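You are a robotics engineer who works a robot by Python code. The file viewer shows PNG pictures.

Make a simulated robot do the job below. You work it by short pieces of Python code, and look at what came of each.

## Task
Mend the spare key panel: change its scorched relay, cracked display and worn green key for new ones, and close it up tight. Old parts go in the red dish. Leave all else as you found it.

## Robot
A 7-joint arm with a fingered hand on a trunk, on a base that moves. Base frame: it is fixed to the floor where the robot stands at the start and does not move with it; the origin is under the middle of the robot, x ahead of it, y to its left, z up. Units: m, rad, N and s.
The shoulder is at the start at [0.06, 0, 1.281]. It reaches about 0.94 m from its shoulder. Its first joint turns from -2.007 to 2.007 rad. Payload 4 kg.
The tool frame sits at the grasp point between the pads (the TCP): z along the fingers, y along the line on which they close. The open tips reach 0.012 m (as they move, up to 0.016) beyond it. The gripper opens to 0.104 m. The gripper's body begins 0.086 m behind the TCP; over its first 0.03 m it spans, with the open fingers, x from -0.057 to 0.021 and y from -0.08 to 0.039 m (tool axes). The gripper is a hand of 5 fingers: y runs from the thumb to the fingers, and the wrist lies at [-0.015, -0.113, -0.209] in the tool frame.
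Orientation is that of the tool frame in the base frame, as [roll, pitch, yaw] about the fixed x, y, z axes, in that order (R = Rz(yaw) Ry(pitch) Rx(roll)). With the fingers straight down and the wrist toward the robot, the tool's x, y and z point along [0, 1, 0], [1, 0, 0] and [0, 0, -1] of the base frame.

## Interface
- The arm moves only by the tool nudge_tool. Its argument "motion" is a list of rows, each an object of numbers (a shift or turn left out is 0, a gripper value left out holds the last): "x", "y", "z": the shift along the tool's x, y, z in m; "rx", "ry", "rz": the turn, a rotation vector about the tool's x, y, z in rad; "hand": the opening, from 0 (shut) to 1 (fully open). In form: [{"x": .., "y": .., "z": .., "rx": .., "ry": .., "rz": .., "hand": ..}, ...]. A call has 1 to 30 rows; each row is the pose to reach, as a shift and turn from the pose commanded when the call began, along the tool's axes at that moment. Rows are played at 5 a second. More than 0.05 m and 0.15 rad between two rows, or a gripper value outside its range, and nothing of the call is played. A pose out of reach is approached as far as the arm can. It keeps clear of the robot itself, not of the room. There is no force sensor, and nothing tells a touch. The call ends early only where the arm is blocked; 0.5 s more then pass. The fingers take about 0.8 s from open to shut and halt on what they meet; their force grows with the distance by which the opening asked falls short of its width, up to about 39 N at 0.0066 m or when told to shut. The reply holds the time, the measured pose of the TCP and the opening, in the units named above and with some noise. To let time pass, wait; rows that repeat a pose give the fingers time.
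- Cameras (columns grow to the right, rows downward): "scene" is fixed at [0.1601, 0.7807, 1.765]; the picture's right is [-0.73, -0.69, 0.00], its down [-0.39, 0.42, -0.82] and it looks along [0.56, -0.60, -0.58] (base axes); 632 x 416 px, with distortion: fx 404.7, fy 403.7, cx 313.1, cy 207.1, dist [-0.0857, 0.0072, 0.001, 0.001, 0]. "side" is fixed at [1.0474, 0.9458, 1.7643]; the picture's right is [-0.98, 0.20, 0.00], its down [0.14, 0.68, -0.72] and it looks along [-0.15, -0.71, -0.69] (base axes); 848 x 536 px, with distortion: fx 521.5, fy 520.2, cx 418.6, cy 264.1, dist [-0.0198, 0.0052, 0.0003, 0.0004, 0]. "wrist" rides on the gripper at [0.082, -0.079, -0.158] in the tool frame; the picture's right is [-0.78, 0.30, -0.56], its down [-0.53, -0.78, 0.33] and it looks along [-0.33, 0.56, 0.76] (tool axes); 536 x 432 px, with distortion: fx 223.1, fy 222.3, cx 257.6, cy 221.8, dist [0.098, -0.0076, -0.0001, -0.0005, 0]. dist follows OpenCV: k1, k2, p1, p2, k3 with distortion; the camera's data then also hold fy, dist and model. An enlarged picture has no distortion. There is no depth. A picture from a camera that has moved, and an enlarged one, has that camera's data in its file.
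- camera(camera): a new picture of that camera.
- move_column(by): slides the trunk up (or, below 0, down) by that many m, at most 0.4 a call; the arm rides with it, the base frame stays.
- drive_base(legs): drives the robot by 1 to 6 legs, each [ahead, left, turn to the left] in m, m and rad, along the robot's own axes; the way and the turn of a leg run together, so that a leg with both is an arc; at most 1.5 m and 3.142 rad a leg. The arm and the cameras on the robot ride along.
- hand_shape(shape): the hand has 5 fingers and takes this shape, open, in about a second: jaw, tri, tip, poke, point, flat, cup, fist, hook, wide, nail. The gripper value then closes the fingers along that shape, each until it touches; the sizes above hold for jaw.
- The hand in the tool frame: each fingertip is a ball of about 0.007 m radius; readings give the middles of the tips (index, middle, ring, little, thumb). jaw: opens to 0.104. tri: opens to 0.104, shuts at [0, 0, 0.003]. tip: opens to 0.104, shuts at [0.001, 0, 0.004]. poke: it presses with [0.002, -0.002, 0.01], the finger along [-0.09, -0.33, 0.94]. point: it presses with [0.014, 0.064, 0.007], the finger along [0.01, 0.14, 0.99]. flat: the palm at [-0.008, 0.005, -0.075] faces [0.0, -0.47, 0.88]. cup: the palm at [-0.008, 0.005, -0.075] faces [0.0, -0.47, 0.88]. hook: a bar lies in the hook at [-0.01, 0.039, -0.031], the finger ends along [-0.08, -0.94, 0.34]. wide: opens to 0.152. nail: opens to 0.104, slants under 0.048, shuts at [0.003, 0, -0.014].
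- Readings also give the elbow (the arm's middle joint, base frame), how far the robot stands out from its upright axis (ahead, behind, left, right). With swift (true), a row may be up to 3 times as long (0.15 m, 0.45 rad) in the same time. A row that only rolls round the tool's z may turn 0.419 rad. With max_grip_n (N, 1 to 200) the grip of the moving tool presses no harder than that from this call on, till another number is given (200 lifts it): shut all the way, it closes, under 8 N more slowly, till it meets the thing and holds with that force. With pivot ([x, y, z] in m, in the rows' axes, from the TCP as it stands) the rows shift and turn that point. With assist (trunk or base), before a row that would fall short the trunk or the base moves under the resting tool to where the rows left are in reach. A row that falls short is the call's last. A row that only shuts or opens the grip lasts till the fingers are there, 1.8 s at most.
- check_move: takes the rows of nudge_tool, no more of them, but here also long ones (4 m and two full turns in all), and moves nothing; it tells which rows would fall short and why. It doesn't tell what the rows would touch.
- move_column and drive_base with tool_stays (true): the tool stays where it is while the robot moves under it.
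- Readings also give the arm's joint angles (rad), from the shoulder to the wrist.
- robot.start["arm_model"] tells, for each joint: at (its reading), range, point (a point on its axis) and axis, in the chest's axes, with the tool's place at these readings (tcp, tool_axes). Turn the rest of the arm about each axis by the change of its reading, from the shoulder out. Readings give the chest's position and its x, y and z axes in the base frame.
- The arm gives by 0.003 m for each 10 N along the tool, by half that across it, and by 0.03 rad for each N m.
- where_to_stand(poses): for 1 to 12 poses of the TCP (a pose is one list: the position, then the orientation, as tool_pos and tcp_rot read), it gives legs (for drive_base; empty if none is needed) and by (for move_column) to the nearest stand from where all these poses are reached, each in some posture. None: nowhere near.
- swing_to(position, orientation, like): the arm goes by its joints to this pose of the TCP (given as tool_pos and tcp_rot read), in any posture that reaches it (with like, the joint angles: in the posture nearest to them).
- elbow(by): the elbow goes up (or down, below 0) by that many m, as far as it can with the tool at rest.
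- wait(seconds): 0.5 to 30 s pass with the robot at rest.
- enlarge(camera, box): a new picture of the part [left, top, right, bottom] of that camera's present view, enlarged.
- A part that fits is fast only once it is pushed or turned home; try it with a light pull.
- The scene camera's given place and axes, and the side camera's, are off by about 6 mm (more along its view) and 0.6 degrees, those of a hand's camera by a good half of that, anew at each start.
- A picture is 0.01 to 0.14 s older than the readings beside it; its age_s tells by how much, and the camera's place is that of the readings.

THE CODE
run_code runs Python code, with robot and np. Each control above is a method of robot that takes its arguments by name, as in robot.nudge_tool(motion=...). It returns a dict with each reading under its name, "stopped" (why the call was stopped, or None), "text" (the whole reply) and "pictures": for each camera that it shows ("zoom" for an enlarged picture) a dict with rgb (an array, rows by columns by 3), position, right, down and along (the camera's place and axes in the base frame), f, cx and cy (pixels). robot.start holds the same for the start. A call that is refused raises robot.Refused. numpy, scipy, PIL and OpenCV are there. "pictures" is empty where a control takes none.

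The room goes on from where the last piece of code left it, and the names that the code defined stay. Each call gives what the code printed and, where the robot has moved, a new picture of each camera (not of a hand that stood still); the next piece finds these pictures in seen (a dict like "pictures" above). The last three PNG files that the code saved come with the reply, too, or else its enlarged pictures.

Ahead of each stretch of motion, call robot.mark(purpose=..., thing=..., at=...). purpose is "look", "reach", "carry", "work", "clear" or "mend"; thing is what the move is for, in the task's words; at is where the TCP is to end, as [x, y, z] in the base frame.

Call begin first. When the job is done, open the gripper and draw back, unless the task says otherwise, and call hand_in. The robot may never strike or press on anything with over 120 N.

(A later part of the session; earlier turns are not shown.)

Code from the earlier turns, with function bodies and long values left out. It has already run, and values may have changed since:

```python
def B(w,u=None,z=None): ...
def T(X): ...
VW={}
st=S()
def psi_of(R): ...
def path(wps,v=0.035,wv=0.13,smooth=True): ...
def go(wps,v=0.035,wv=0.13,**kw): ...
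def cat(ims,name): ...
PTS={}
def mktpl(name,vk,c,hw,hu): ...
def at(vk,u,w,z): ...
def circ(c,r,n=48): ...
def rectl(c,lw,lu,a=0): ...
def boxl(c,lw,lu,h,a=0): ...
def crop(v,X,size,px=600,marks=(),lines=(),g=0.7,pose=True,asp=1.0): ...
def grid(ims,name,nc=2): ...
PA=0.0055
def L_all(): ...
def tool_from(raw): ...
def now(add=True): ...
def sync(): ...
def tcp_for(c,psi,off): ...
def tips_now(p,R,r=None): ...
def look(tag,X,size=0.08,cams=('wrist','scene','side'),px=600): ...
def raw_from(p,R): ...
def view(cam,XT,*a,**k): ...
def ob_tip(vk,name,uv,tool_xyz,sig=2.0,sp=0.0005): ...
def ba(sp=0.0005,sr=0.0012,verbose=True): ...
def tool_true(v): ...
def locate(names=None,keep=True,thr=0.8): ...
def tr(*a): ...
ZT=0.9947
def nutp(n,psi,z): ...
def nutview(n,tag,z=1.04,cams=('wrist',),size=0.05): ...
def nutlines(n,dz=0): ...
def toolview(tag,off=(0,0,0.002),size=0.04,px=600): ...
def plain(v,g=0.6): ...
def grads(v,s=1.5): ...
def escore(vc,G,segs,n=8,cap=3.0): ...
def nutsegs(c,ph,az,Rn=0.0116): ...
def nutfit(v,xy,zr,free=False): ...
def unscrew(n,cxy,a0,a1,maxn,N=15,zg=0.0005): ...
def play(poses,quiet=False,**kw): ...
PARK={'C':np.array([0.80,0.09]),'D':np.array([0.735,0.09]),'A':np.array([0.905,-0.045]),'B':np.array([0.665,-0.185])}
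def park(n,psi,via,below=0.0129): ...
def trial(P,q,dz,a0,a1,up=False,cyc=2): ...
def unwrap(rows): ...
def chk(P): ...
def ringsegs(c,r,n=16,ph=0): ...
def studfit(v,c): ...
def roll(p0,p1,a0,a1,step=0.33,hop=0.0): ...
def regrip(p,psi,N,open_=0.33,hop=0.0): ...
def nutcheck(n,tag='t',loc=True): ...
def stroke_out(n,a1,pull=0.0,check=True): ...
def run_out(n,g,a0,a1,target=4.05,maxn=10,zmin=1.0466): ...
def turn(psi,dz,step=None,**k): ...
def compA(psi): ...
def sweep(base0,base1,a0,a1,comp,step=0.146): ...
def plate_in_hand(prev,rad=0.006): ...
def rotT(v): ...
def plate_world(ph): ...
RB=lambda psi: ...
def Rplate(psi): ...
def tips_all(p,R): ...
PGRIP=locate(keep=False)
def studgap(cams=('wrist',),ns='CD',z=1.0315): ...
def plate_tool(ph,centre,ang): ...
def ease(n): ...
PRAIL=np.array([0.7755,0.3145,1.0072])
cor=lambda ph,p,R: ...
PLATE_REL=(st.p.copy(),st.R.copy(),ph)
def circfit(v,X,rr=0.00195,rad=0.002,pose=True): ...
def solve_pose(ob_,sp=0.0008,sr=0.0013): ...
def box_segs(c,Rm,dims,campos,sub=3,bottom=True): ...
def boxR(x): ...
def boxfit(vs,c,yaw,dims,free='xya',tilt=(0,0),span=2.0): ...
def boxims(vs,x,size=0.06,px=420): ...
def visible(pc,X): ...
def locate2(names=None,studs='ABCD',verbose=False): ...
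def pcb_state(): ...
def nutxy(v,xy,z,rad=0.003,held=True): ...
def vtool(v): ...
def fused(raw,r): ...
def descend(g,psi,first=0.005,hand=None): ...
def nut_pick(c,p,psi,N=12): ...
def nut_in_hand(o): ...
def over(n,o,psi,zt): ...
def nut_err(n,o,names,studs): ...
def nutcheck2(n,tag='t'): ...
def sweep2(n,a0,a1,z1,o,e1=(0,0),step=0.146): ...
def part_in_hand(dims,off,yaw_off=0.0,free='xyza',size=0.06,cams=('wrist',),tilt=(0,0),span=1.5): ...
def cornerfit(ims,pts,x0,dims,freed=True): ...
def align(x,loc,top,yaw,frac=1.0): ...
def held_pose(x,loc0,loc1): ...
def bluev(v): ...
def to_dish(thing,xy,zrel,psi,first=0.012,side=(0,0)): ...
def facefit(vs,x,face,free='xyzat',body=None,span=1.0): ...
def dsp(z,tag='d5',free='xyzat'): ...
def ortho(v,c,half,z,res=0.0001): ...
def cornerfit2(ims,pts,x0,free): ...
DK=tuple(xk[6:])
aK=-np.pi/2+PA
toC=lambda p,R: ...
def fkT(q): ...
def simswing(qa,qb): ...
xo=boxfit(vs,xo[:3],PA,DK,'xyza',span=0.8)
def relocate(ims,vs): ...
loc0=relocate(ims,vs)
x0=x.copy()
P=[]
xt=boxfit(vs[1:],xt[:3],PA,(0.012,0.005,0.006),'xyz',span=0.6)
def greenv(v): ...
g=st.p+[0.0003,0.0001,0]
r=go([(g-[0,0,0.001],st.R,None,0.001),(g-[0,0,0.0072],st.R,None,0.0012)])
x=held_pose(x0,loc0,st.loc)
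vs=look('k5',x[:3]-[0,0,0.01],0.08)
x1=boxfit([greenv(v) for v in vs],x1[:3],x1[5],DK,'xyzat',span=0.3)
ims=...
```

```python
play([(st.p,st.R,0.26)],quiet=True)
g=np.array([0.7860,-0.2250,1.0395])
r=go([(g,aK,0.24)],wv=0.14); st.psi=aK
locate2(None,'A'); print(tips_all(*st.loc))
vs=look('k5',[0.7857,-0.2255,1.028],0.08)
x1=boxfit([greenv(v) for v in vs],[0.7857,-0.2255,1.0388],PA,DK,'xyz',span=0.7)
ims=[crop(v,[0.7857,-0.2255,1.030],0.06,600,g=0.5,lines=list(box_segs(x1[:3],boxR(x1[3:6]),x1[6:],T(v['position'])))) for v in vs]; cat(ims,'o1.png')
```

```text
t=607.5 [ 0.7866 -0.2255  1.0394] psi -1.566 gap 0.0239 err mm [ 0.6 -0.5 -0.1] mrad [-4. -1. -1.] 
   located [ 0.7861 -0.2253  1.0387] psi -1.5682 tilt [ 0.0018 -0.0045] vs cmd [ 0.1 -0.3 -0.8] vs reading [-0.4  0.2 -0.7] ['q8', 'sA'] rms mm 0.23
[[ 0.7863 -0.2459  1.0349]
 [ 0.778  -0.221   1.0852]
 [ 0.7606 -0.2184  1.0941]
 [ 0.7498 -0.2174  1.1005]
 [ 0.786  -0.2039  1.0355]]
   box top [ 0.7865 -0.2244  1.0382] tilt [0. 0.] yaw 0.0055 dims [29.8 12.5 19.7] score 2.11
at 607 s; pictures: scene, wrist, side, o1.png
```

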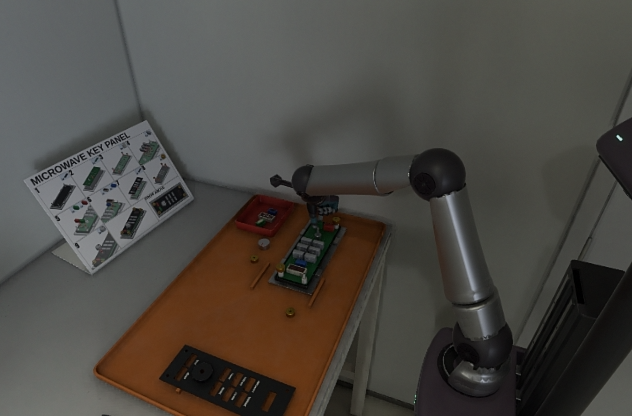

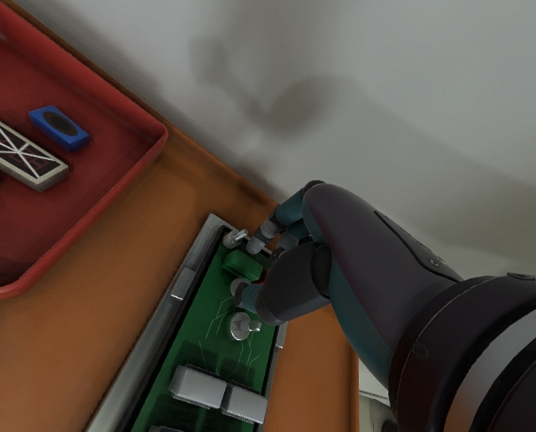

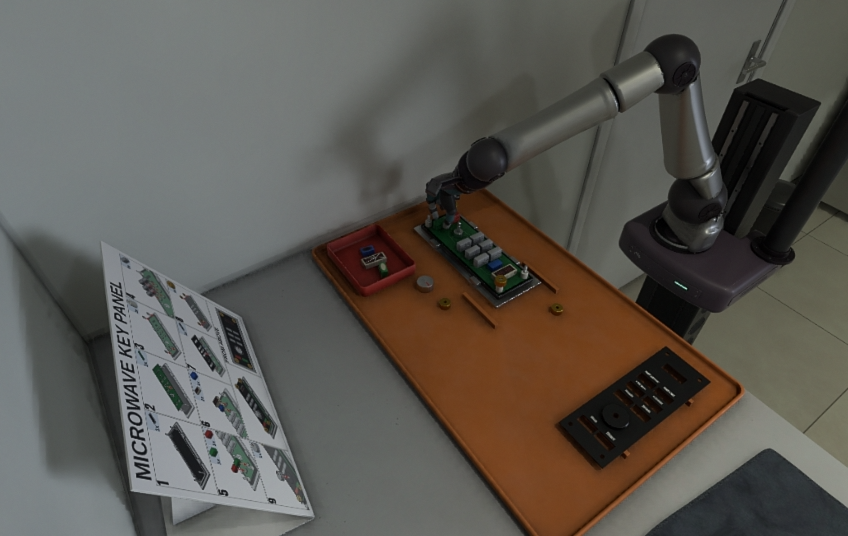

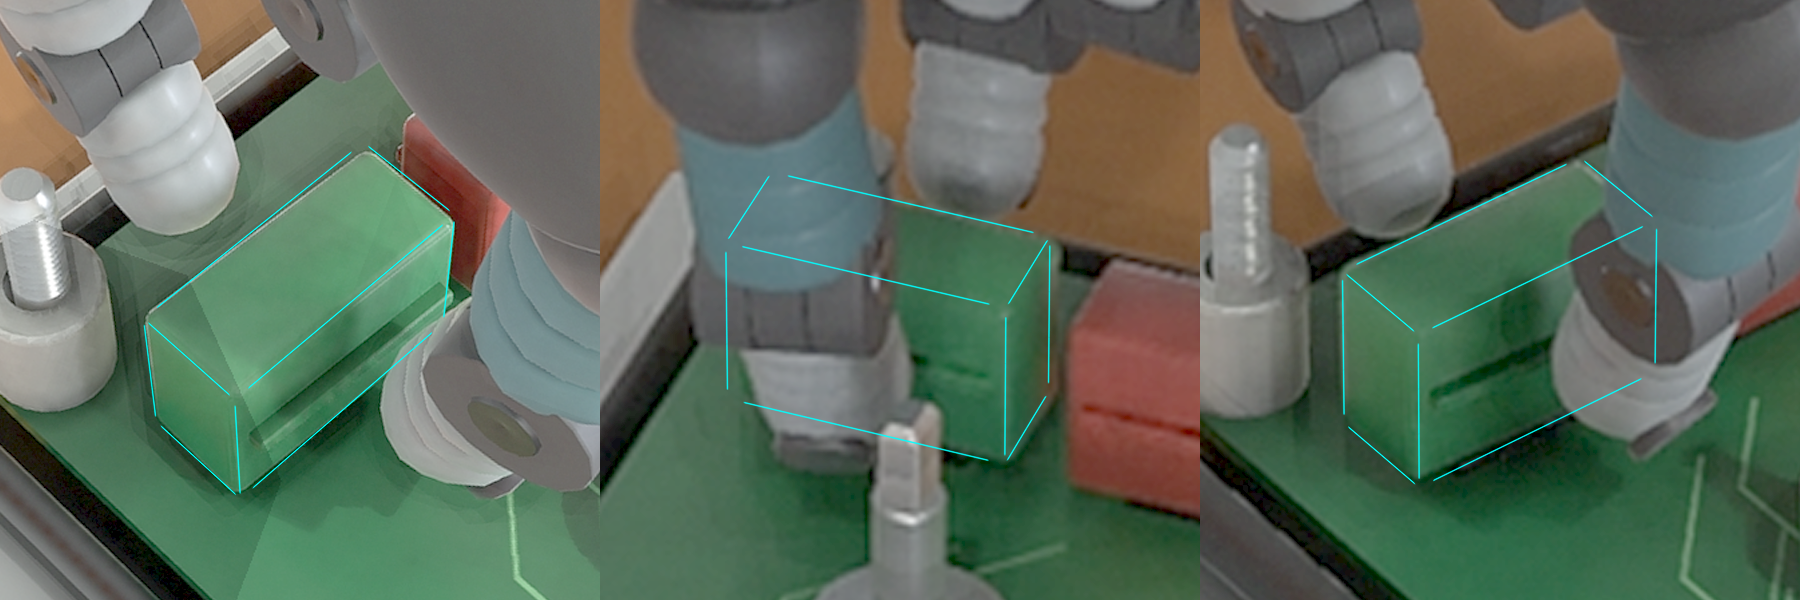

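```python
g=st.p+[0,0.0003,-0.001]
r=play([(g,st.R,0.2),(g,st.R,0.0)],max_grip_n=22); print(r['fingertips'])
r=go([(g-[0,0,0.0075],aK,None,0.0013)]); print(r['fingertips'])
locate2(None,'A')
vs=look('k6',[0.7857,-0.2255,1.028],0.08)
LK=lambda v:list(box_segs(xo[:3],boxR([0,0,PA]),DK,T(v['position'])))
grid([crop(VW[t+c],[0.7857,-0.2255,1.028],0.055,520,g=0.5,lines=LK(VW[t+c])) for t in ('k1','k6') for c in ('wr','sc','si')],'o1.png',3)
```

```text
t=608.8 [ 0.7865 -0.2261  1.0397] psi -1.569 gap 0.0077 err mm [ 0.5 -1.4  1.2] mrad [-5. -1. -4.] 
[[0.0016, 0.0094, 0.0047], [-0.0077, -0.0047, -0.0503], [-0.0247, -0.0073, -0.0584], [-0.0362, -0.0081, -0.0653], [0.0002, -0.0113, 0.0015]]
t=610.4 [ 0.7859 -0.2251  1.0353] psi -1.568 gap 0.0069 err mm [-0.1 -0.4  4.3] mrad [-11.  -3.  -3.] 
[[0.0016, 0.0094, 0.0047], [-0.0082, -0.0025, -0.0586], [-0.0254, -0.0039, -0.0658], [-0.0366, -0.0063, -0.0706], [0.0001, -0.0122, 0.0029]]
   located [ 0.7857 -0.2261  1.0349] psi -1.5692 tilt [ 0.004  -0.0101] vs cmd [-0.3 -1.4  3.9] vs reading [-0.2 -1.1 -0.4] ['q8', 'sA'] rms mm 0.10
at 610 s; pictures: scene, wrist, side, o1.png
```

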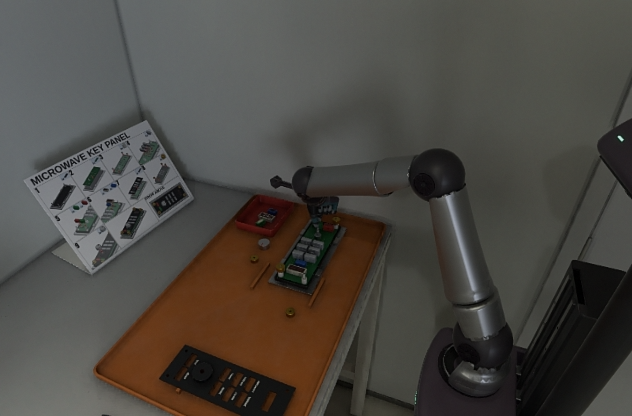

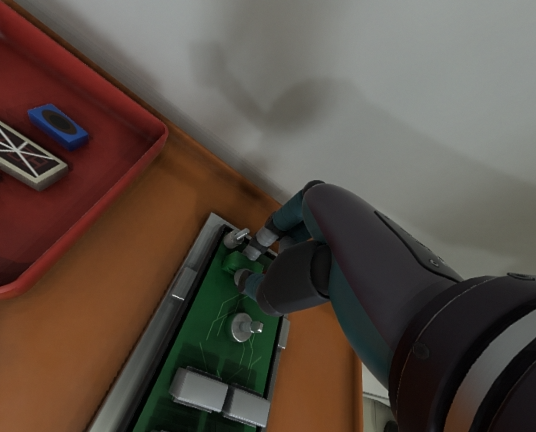

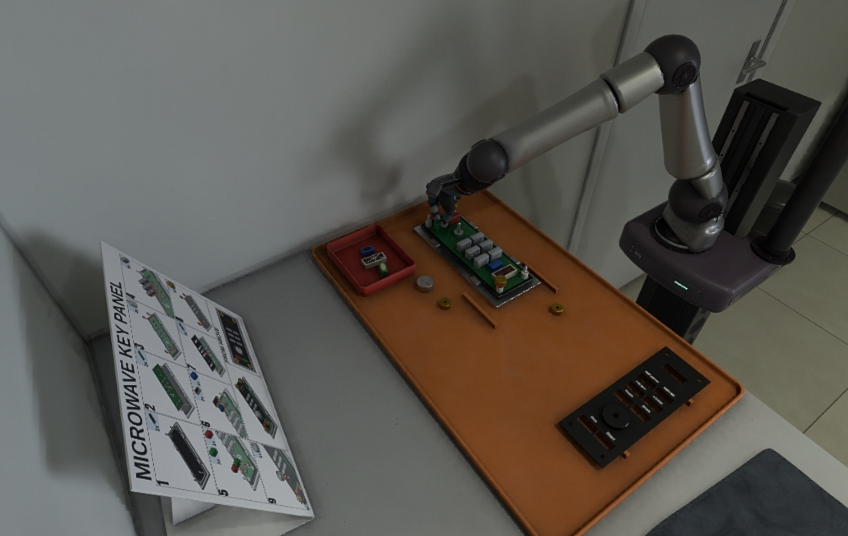

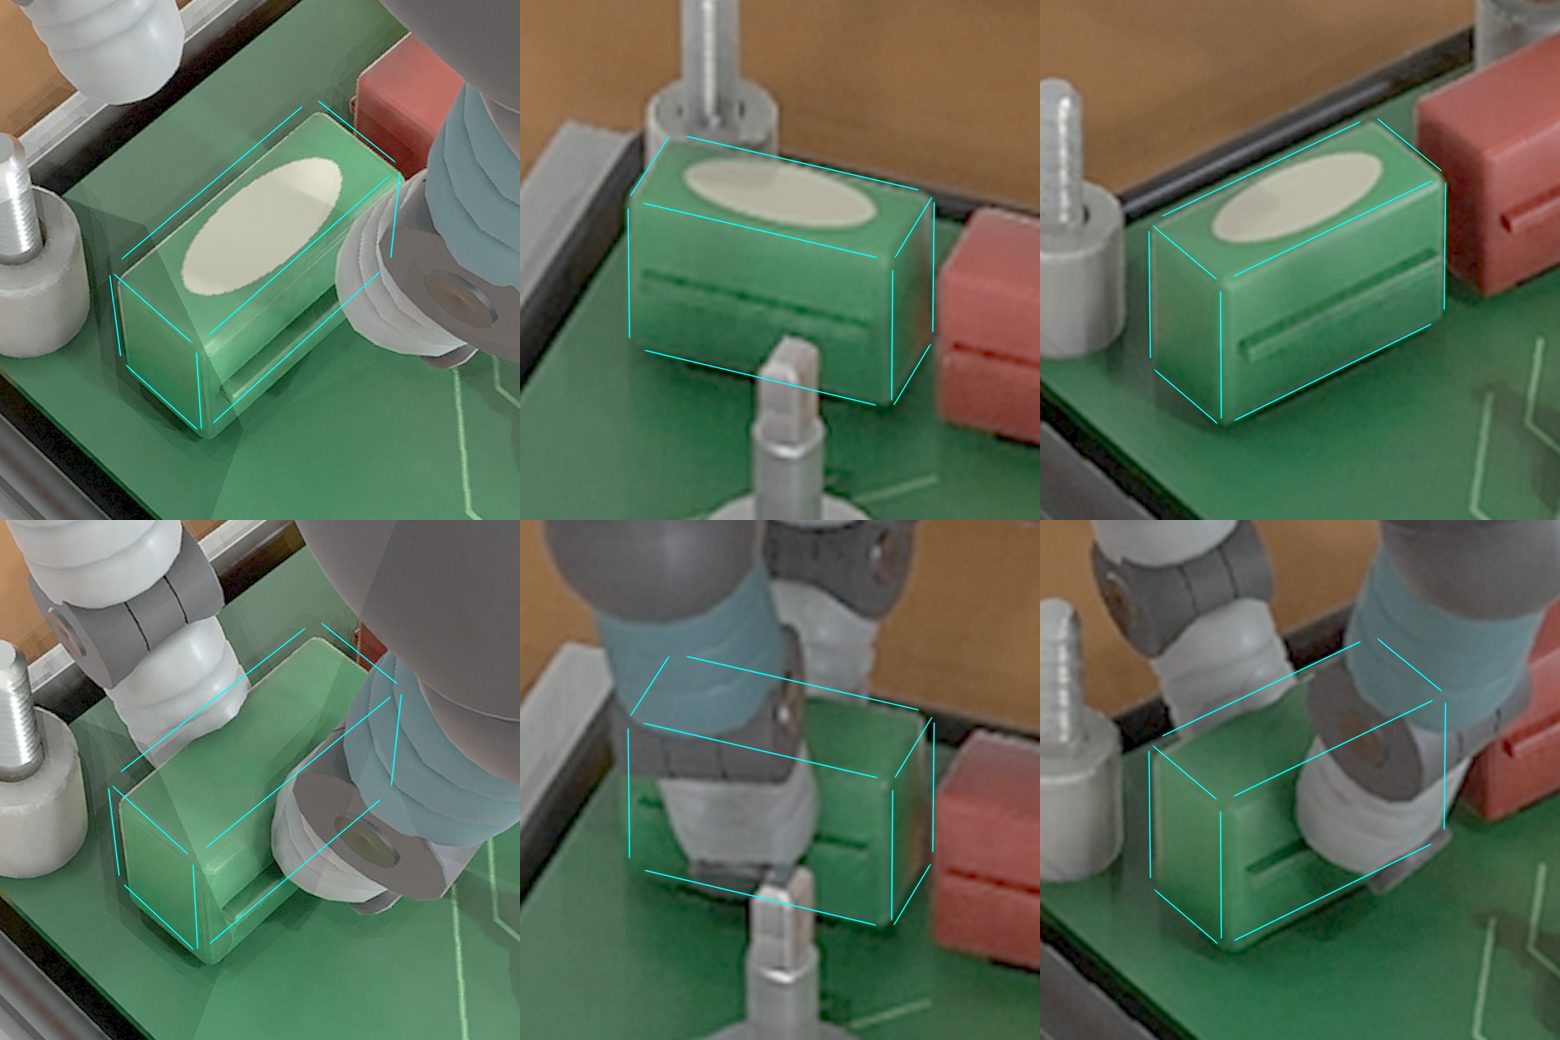

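```python
g=st.p.copy()
r=go([([g[0],g[1],1.0345],aK,None,0.003),([g[0],g[1],1.040],aK,None,0.0015)],max_grip_n=15); print(r['fingertips'])
vs=look('k7',[0.7857,-0.2255,1.028],0.09)
grid([crop(VW[t+c],[0.789,-0.2255,1.028],0.07,520,g=0.5,lines=LK(VW[t+c])) for t in ('k6','k7') for c in ('wr','sc','si')],'o1.png',3)
```

```text
t=612.2 [ 0.7844 -0.2254  1.0391] psi -1.572 gap 0.0076 err mm [-1.6 -0.7 -0.9] mrad [-3.  2. -6.] 
[[0.0046, 0.009, 0.0042], [-0.0082, -0.0025, -0.0586], [-0.0261, -0.0037, -0.0669], [-0.0366, -0.0063, -0.0706], [0.0026, -0.0131, 0.0029]]
at 612 s; pictures: scene, wrist, side, o1.png
```

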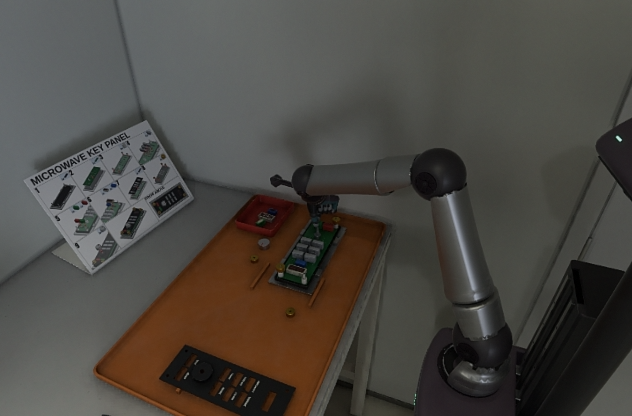

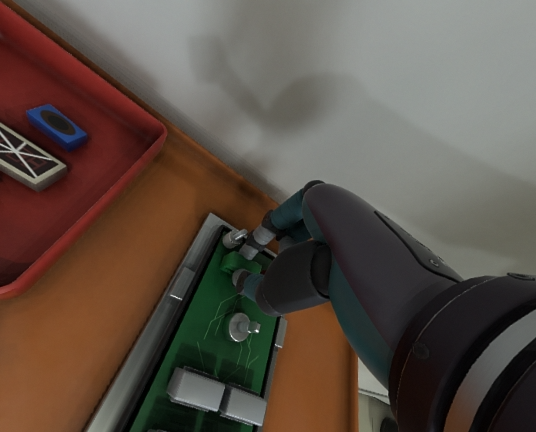

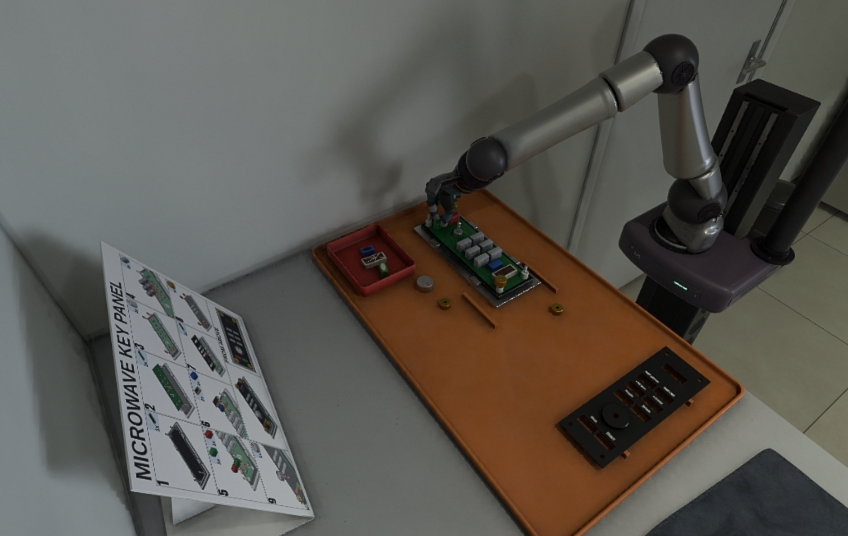

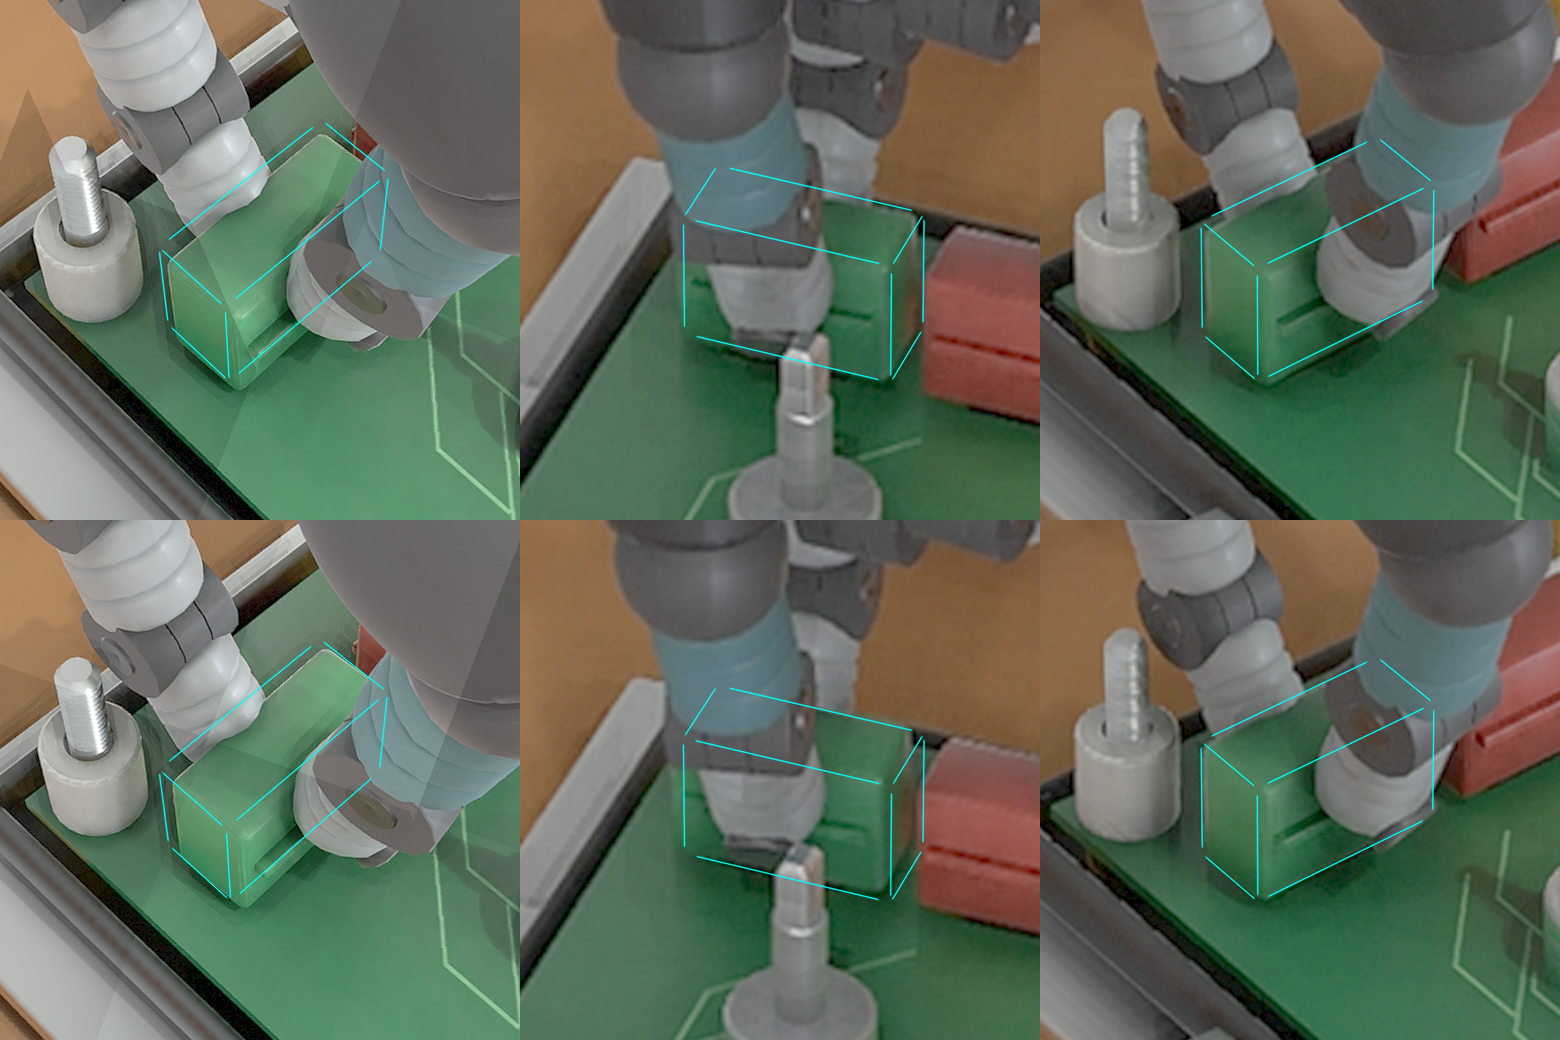

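```python
r=go([([g[0],g[1],1.0365],aK,None,0.002)],quiet=True)
robot.mark(purpose='clear',thing='new green key',at=B([0.786,-0.225,1.07]).tolist())
play([(st.p,st.R,0.24)],quiet=True); p0=st.p.copy()
GB=np.array([0.7355,-0.2462,1.0485])
robot.mark(purpose='reach',thing='thumb nut',at=B(GB).tolist())
wps=[(p0+[0,0,0.022],aK,None,0.011),([0.775,-0.23,1.08],-1.8),(GB+[0,0,0.035],-2.7)]
r=go(wps,wv=0.145); st.psi=-2.7
r=robot.hand_shape(shape='tri'); st.hand=1.0; st.last=r
r=go([(GB+[0,0,0.022],-2.7,0.5,0.007),(GB+[0,0,0.012],-2.7,0.35,0.005)])
locate2(None,'A')
v=view('wrist',[*PTS['B'][:2],1.0467],0.05,600); p,R=vtool(v); c,s,im=nutxy(v,PTS['B'],1.0467,rad=0.004); print(c,s,p,tips_all(p,R))
vs=look('k8',[0.7857,-0.2255,1.028],0.08,cams=('wrist','side'))
cat([im]+[crop(v,[0.783,-0.2255,1.028],0.07,500,g=0.5,lines=LK(v)) for v in vs],'o1.png')
```

```text
t=617.5 [ 0.735  -0.2465  1.0831] psi -2.696 gap 0.0266 err mm [-0.5 -0.3 -0.4] mrad [-4. -4.  4.] 
t=619.9 [ 0.7356 -0.2469  1.061 ] psi -2.698 gap 0.0385 err mm [ 0.1 -0.7  0.5] mrad [-4. -4.  2.] 
   located [ 0.7348 -0.2488  1.0589] psi -2.6988 tilt [ 0.0031 -0.0035] vs cmd [-0.7 -2.6 -1.6] vs reading [-0.9 -1.8 -2.1] ['sA'] rms mm 0.01
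[ 0.7365 -0.2474  1.0467] 0.9124701898210006 [ 0.7348 -0.2488  1.0589] [[ 0.7152 -0.2668  1.0545]
 [ 0.7079 -0.2517  1.0545]
 [ 0.7297 -0.2225  1.115 ]
 [ 0.7266 -0.2126  1.121 ]
 [ 0.7595 -0.2376  1.0555]]
at 620 s; pictures: scene, wrist, side, o1.png
```

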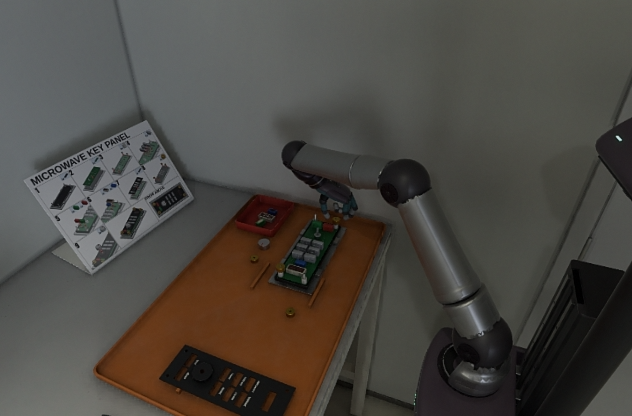

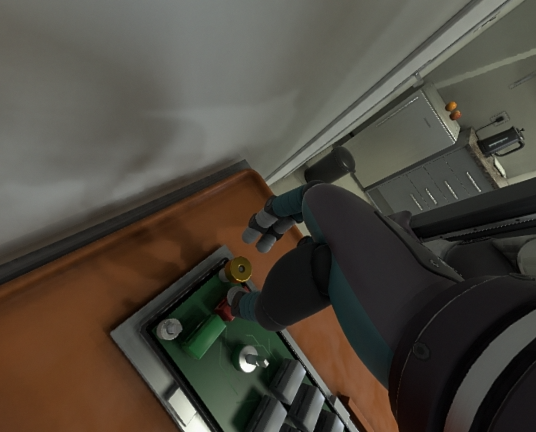

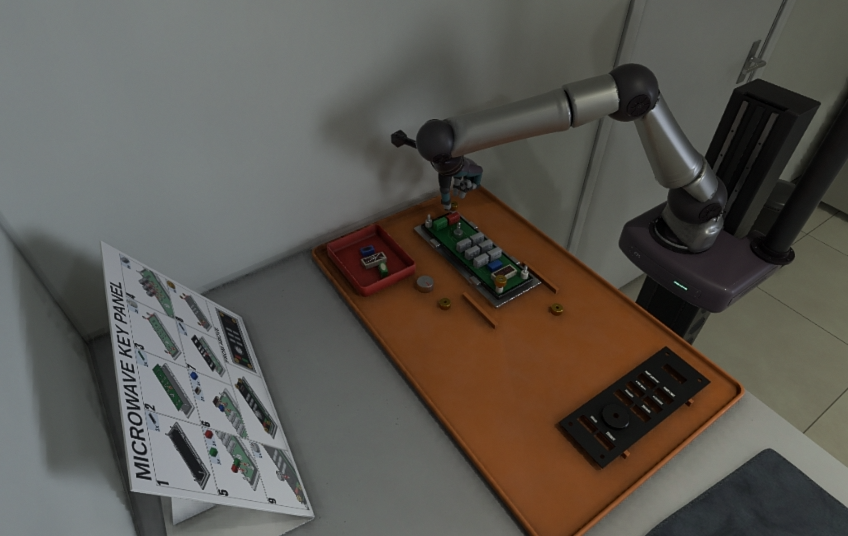

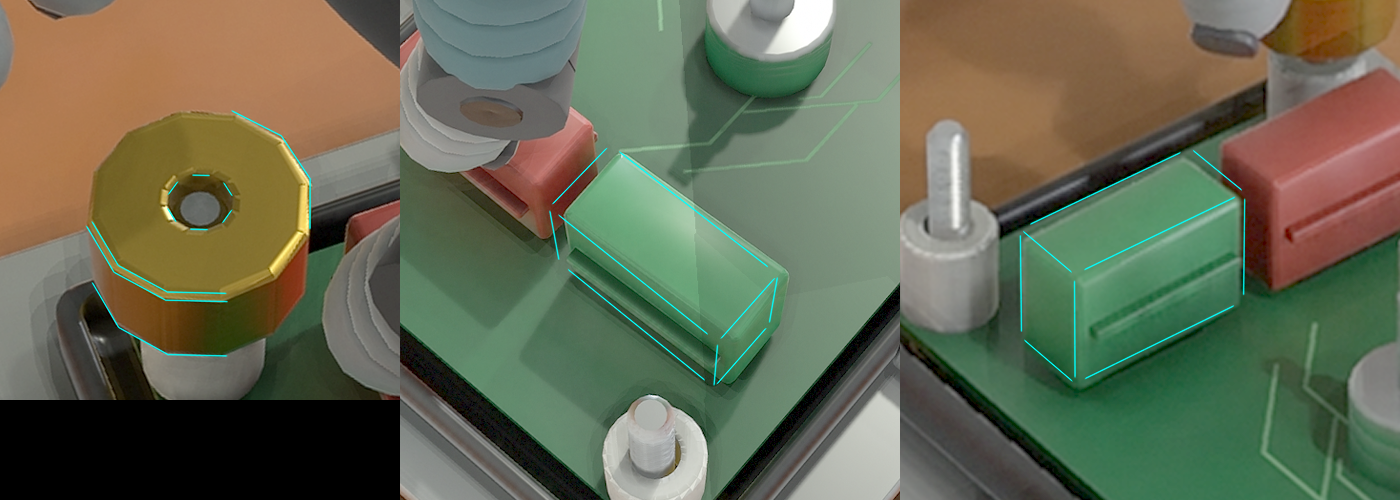

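```python
g=st.p+[0.0008,0.0010,0]; g[2]=1.0488
descend(g,-2.7); r=play([(st.p,st.R,0.0)],max_grip_n=12); print(r['fingertips'])
im1=nutcheck2('B')
robot.mark(purpose='work',thing='thumb nut',at=B(g).tolist())
o=np.array([0.0,-0.001,0]); P=sweep2('B',-2.7,0.17,1.0496,o,e1=(0.0005,-0.0003)); r=play(P); st.psi=0.17; print(r['fingertips'])
im2=nutcheck2('B'); cat([im1,im2],'o1.png')
```

```text
t=622.8 [ 0.7368 -0.247   1.049 ] psi -2.699 gap 0.0169 err mm [ 0.5 -1.8  0.2] mrad [-3. -3.  1.] 
[[0.0092, 0.0141, 0.0042], [-0.0085, 0.0138, 0.0022], [-0.0243, -0.0076, -0.0618], [-0.036, -0.0068, -0.0665], [0.0009, -0.0168, 0.0024]]
   nut: 3.45 turns from tight (0.80), phase 18.4 (0.93), top z 1.0460, in hand mm [-0.4 -0.4  2.1]
t=628.2 [ 0.7358 -0.2446  1.0499] psi 0.173 gap 0.0168 err mm [-0.8  1.7  0.3] mrad [-3. -1.  3.] 
[[0.0089, 0.0128, 0.0038], [-0.0085, 0.0138, 0.0022], [-0.0256, -0.0034, -0.0648], [-0.0372, -0.0053, -0.0698], [0.0003, -0.0174, 0.003]]
   nut: 3.66 turns from tight (0.79), phase 5.0 (0.90), top z 1.0458, in hand mm [-1.9 -0.5  2.6]
at 628 s; pictures: scene, wrist, side, o1.png
```

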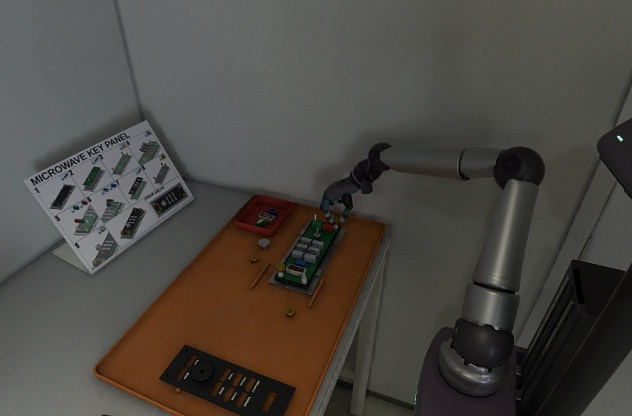

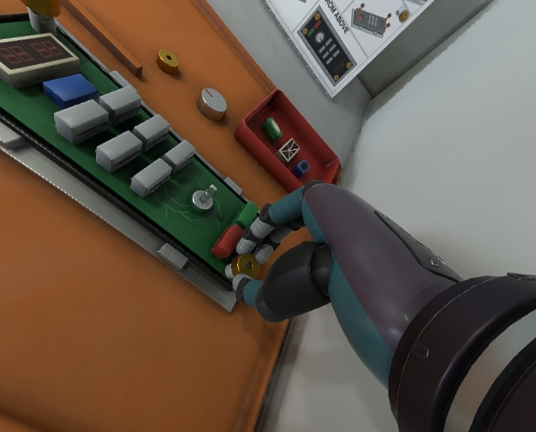

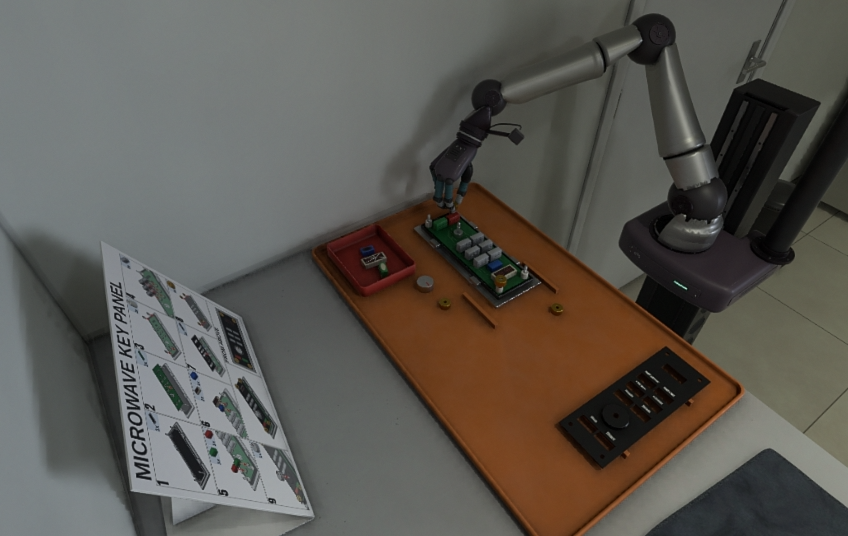

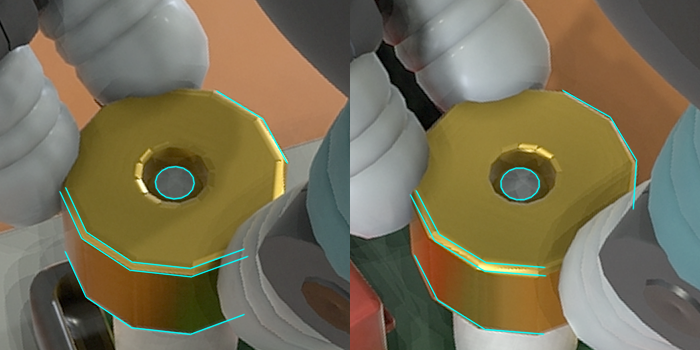

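```python
g=st.p.copy()
r=go([(g+[0,-0.0005,0.003],0.17,None,0.0015)]); print(r['fingertips'])
locate2(None,'AD')
im2=nutcheck2('B'); cat([im2,plain(view('side',PTS['sB'],0.05,350))],'o1.png')
```

```text
t=629.2 [ 0.7361 -0.2457  1.0529] psi 0.173 gap 0.0163 err mm [-0.6  1.   0.3] mrad [-3.  1.  3.] 
[[0.0089, 0.0128, 0.0038], [-0.0085, 0.0138, 0.0022], [-0.0256, -0.0034, -0.0648], [-0.0372, -0.0053, -0.0698], [0.0009, -0.0169, 0.0029]]
   located [ 0.7366 -0.2457  1.0523] psi 0.1717 tilt [-0.0027 -0.0026] vs cmd [-0.1  1.1 -0.3] vs reading [ 0.5  0.1 -0.6] ['q5', 'q7'] rms mm 0.09
   nut: 4.72 turns from tight (0.38), phase 8.5 (0.82), top z 1.0513, in hand mm [-1.2 -0.8  1.1]
at 629 s; pictures: scene, wrist, side, o1.png
```

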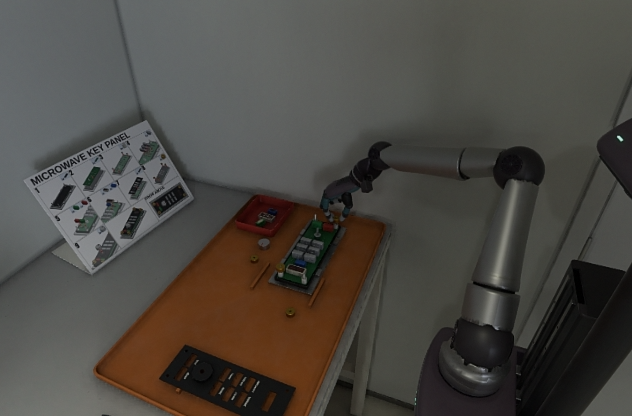

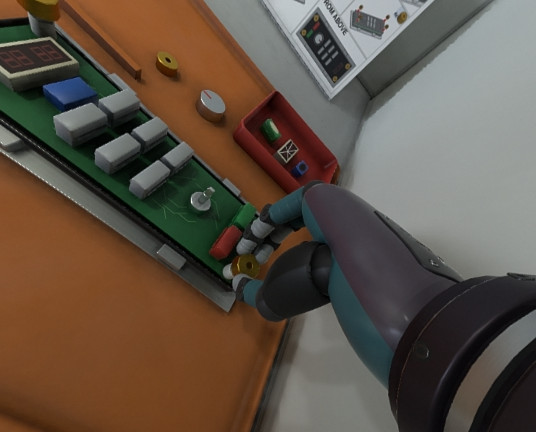

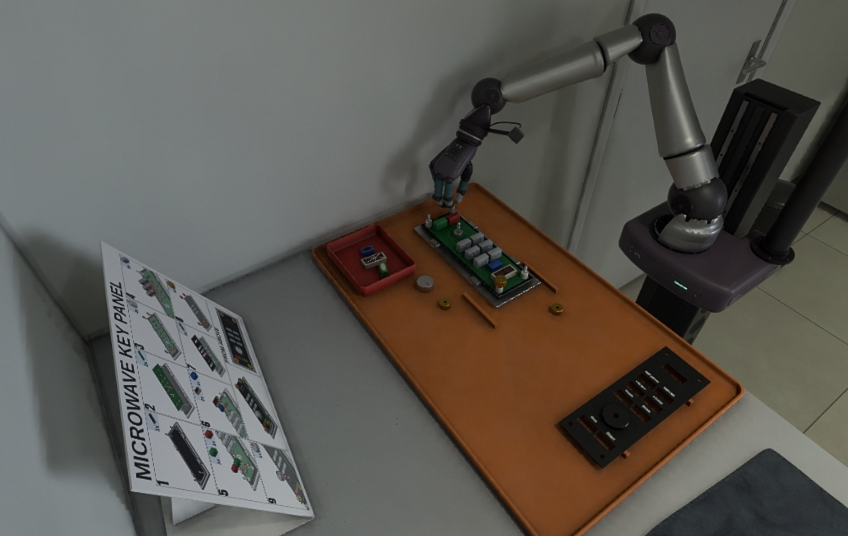

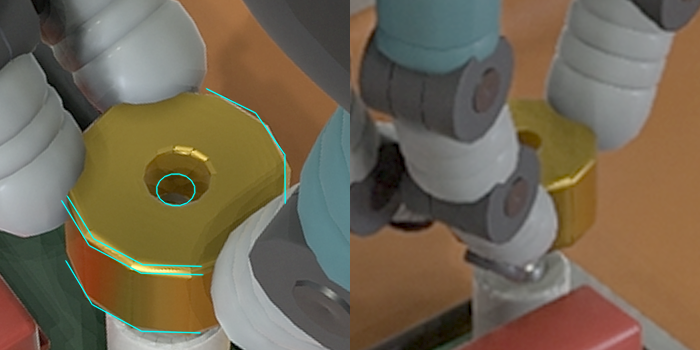

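```python
robot.mark(purpose='carry',thing='thumb nut',at=B([*PARK['B'],ZT+0.0135]).tolist())
p0=st.p.copy()
r=go([(p0+[0,0,0.004],0.17,None,0.003),(p0+[0,0,0.014],0.17,None,0.006)],quiet=True); print(r['finger_gap'])
if r['finger_gap']>0.012:
    park('B',0.0,[(p0+[-0.02,0.016,0.018],0.13,None,0.02),([0.668,-0.19,1.055],0.02,None,0.025)],below=0.0138)
    print(st.last['joint angles'])
    GC=np.array([0.8005,-0.0048,1.0465]); robot.mark(purpose='reach',thing='thumb nut',at=B(GC).tolist())
    p0=st.p.copy()
    wps=[(p0+[0,0,0.025],0.0,None,0.013),([0.685,-0.18,1.08],-0.15,None,0.025),([0.79,-0.10,1.088],-1.2),([0.80,-0.01,1.082],-2.2),(GC+[0,0,0.012],-2.25,0.34,0.012)]
    print(chk(path(wps,wv=0.145))); r=go(wps,wv=0.145); st.psi=-2.25; print(r['joint angles'])
    locate2(None,'AB')
    v=view('wrist',[*PTS['C'][:2],1.0464],0.05,600); p,R=vtool(v); c,s,im=nutxy(v,PTS['C'],1.0464,rad=0.004); print(c,s,p)
    cat([im,plain(view('side',[*PARK['B'],1.0],0.08,400))],'o1.png')
```

```text
0.0155
t=633.1 [ 0.6607 -0.1839  1.0083] psi 0.002 gap 0.0154 err mm [-1.3  1.1 -0.2] mrad [ 1. -2.  2.] 
[1.806, 0.44, 1.141, 1.984, 0.112, 0.49, -0.887]
every row is in reach
t=640.6 [ 0.8015 -0.0054  1.0595] psi -2.252 gap 0.0344 err mm [ 1.  -0.6  1. ] mrad [-1.  3. -2.] 
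[0.229, 0.682, 0.457, 1.206, -0.695, 1.826, 2.463]
   located [ 0.7998 -0.0066  1.0571] psi -2.2510 tilt [-0.0024 -0.0014] vs cmd [-0.7 -1.8 -1.4] vs reading [-1.7 -1.2 -2.4] ['q2', 'q8', 'q10', 'sA', 'sB'] rms mm 0.17
[ 0.8006 -0.0057  1.0464] 0.8977810956694419 [ 0.7998 -0.0066  1.0571]
at 641 s; pictures: scene, wrist, side, o1.png
```

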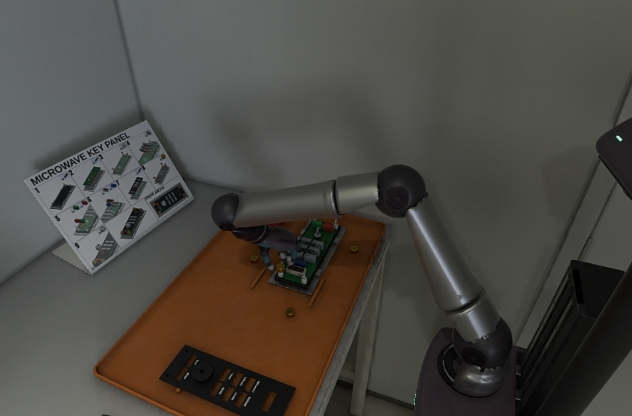

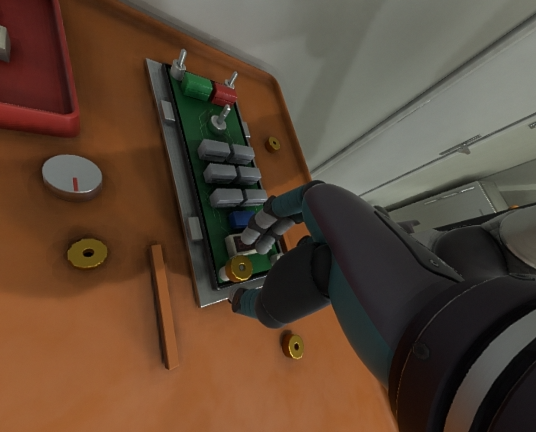

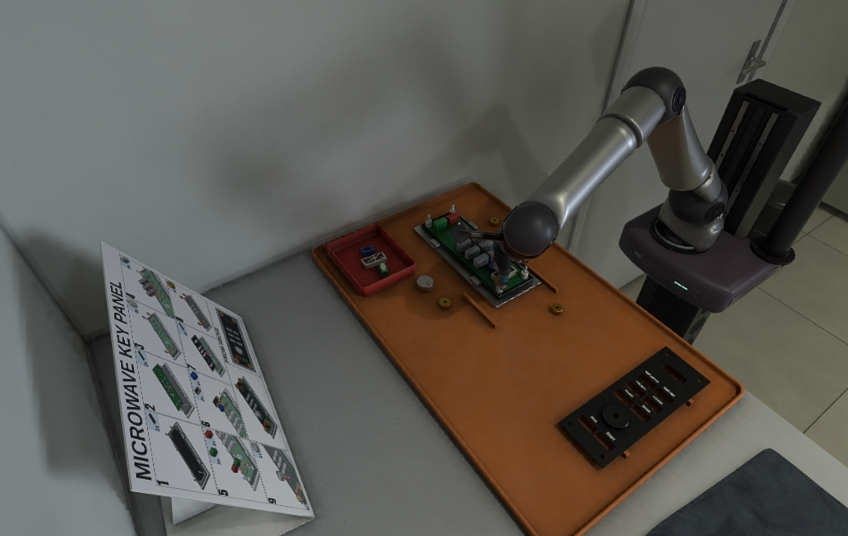

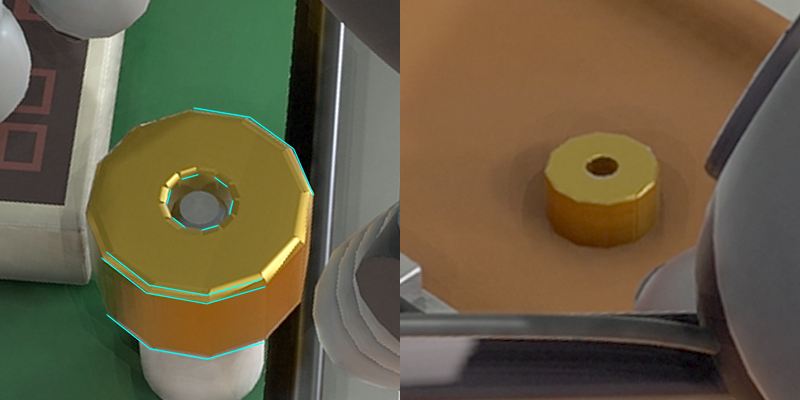

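```python
g=st.p.copy(); g[2]=1.0466
descend(g,-2.25); r=play([(st.p,st.R,0.0)],max_grip_n=12)
im1=nutcheck2('C')
robot.mark(purpose='work',thing='thumb nut',at=B(g).tolist())
o=np.array([0.0,-0.001,0]); P=sweep2('C',-2.25,2.17,1.0475,o,e1=(0,0),step=0.148); print(len(P),chk(P)); r=play(P); st.psi=2.17; print(r['joint angles'])
im2=nutcheck2('C')
r=go([(st.p+[0,0,0.003],2.17,None,0.0015)])
im3=nutcheck2('C'); cat([im1,im2,im3,plain(view('side',PTS['sC'],0.05,350))],'o1.png')
```

```text
t=643.4 [ 0.8021 -0.0044  1.0468] psi -2.252 gap 0.0134 err mm [1.6 0.4 0.2] mrad [-1.  3. -2.] 
   nut: 3.36 turns from tight (0.62), phase 7.5 (0.94), top z 1.0460, in hand mm [ 0.1 -1.7 -1. ]
30 every row is in reach
t=650.3 [ 0.802  -0.0032  1.0481] psi 2.173 gap 0.0138 err mm [1.5 0.2 0.6] mrad [1. 3. 3.] 
[0.815, 1.225, 1.546, 1.021, -0.621, 1.923, -1.777]
   nut: 2.93 turns from tight (0.57), phase 17.6 (0.51), top z 1.0432, in hand mm [-2.3 -1.1  2.6]
t=651.3 [ 0.8017 -0.0036  1.0497] psi 2.172 gap 0.0129 err mm [ 1.1 -0.2 -0.8] mrad [2. 2. 2.] 
   nut: 4.29 turns from tight (0.56), phase 20.2 (0.59), top z 1.0459, in hand mm [-1.1 -1.9  1.2]
at 651 s; pictures: scene, wrist, side, o1.png
```

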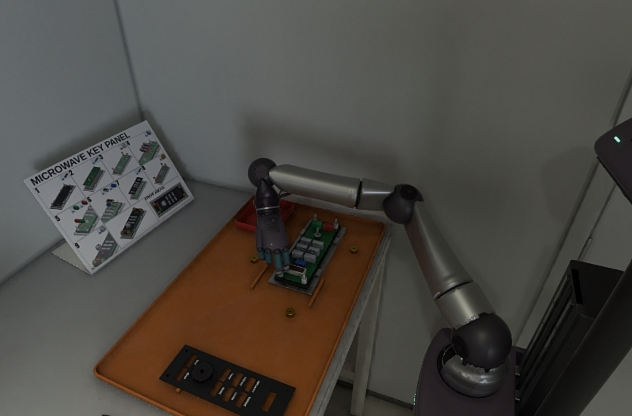

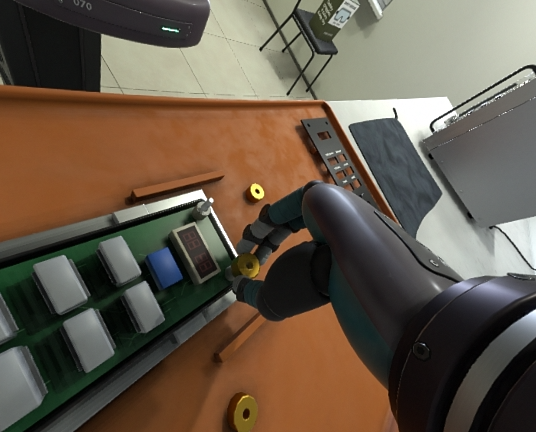

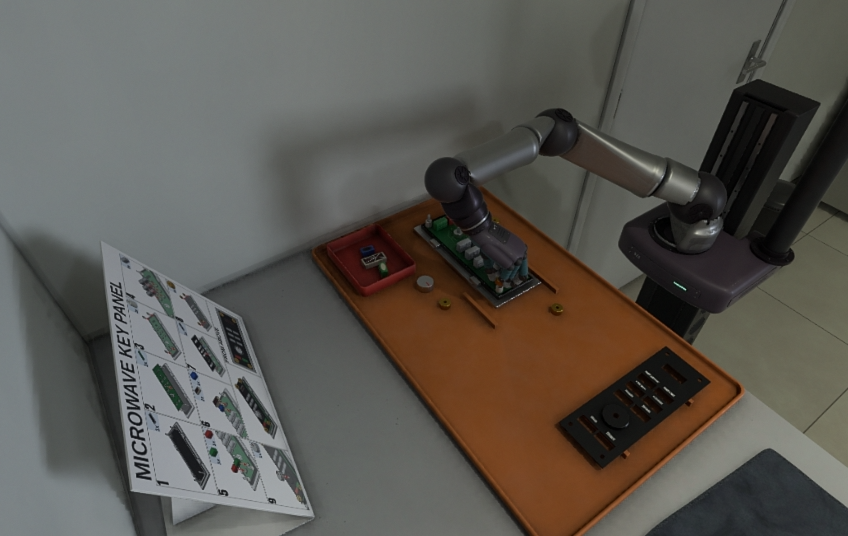

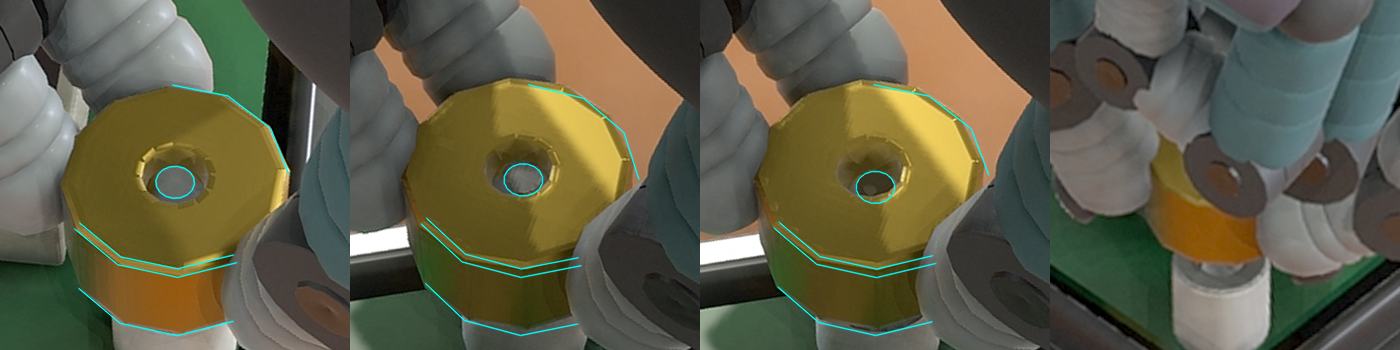

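```python
robot.mark(purpose='carry',thing='thumb nut',at=B([*PARK['C'],ZT+0.0125]).tolist())
p0=st.p.copy()
r=go([(p0+[0,0,0.004],2.17,None,0.003),(p0+[0,0,0.014],2.17,None,0.006)],quiet=True); print(r['finger_gap'])
if r['finger_gap']>0.010:
    park('C',1.9,[(p0+[0,0.025,0.016],2.1,None,0.02),([0.80,0.08,1.045],1.93,None,0.025)],below=0.0120)
print(PLATE_REL, PRAIL, PGRIP)
X=np.array([0.7735,0.313,1.009])
cat([plain(view('side',X,0.33,800)),plain(view('scene',X,0.33,800))],'o1.png')
```

```text
0.013
t=655.0 [0.8003 0.0892 1.0077] psi 1.904 gap 0.0124 err mm [ 0.3 -0.8  1. ] mrad [ 0. -2.  4.] 
(array([0.7754, 0.3135, 1.0097]), array([[-0.9053, -0.3773, -0.1953],
       [-0.3765,  0.9254, -0.0426],
       [ 0.1968,  0.035 , -0.9798]]), (array([ 0.7691, -0.1259,  1.0331]), array([[-0.3858,  0.9215, -0.0456],
       [ 0.9013,  0.387 ,  0.1945],
       [ 0.1969,  0.0339, -0.9798]]))) [0.7755 0.3145 1.0072] (array([ 0.7696, -0.1257,  1.0324]), array([[-0.3755,  0.9264, -0.0277],
       [ 0.9213,  0.3764,  0.0976],
       [ 0.1009,  0.0111, -0.9948]]))
at 656 s; pictures: scene, wrist, side, o1.png
```

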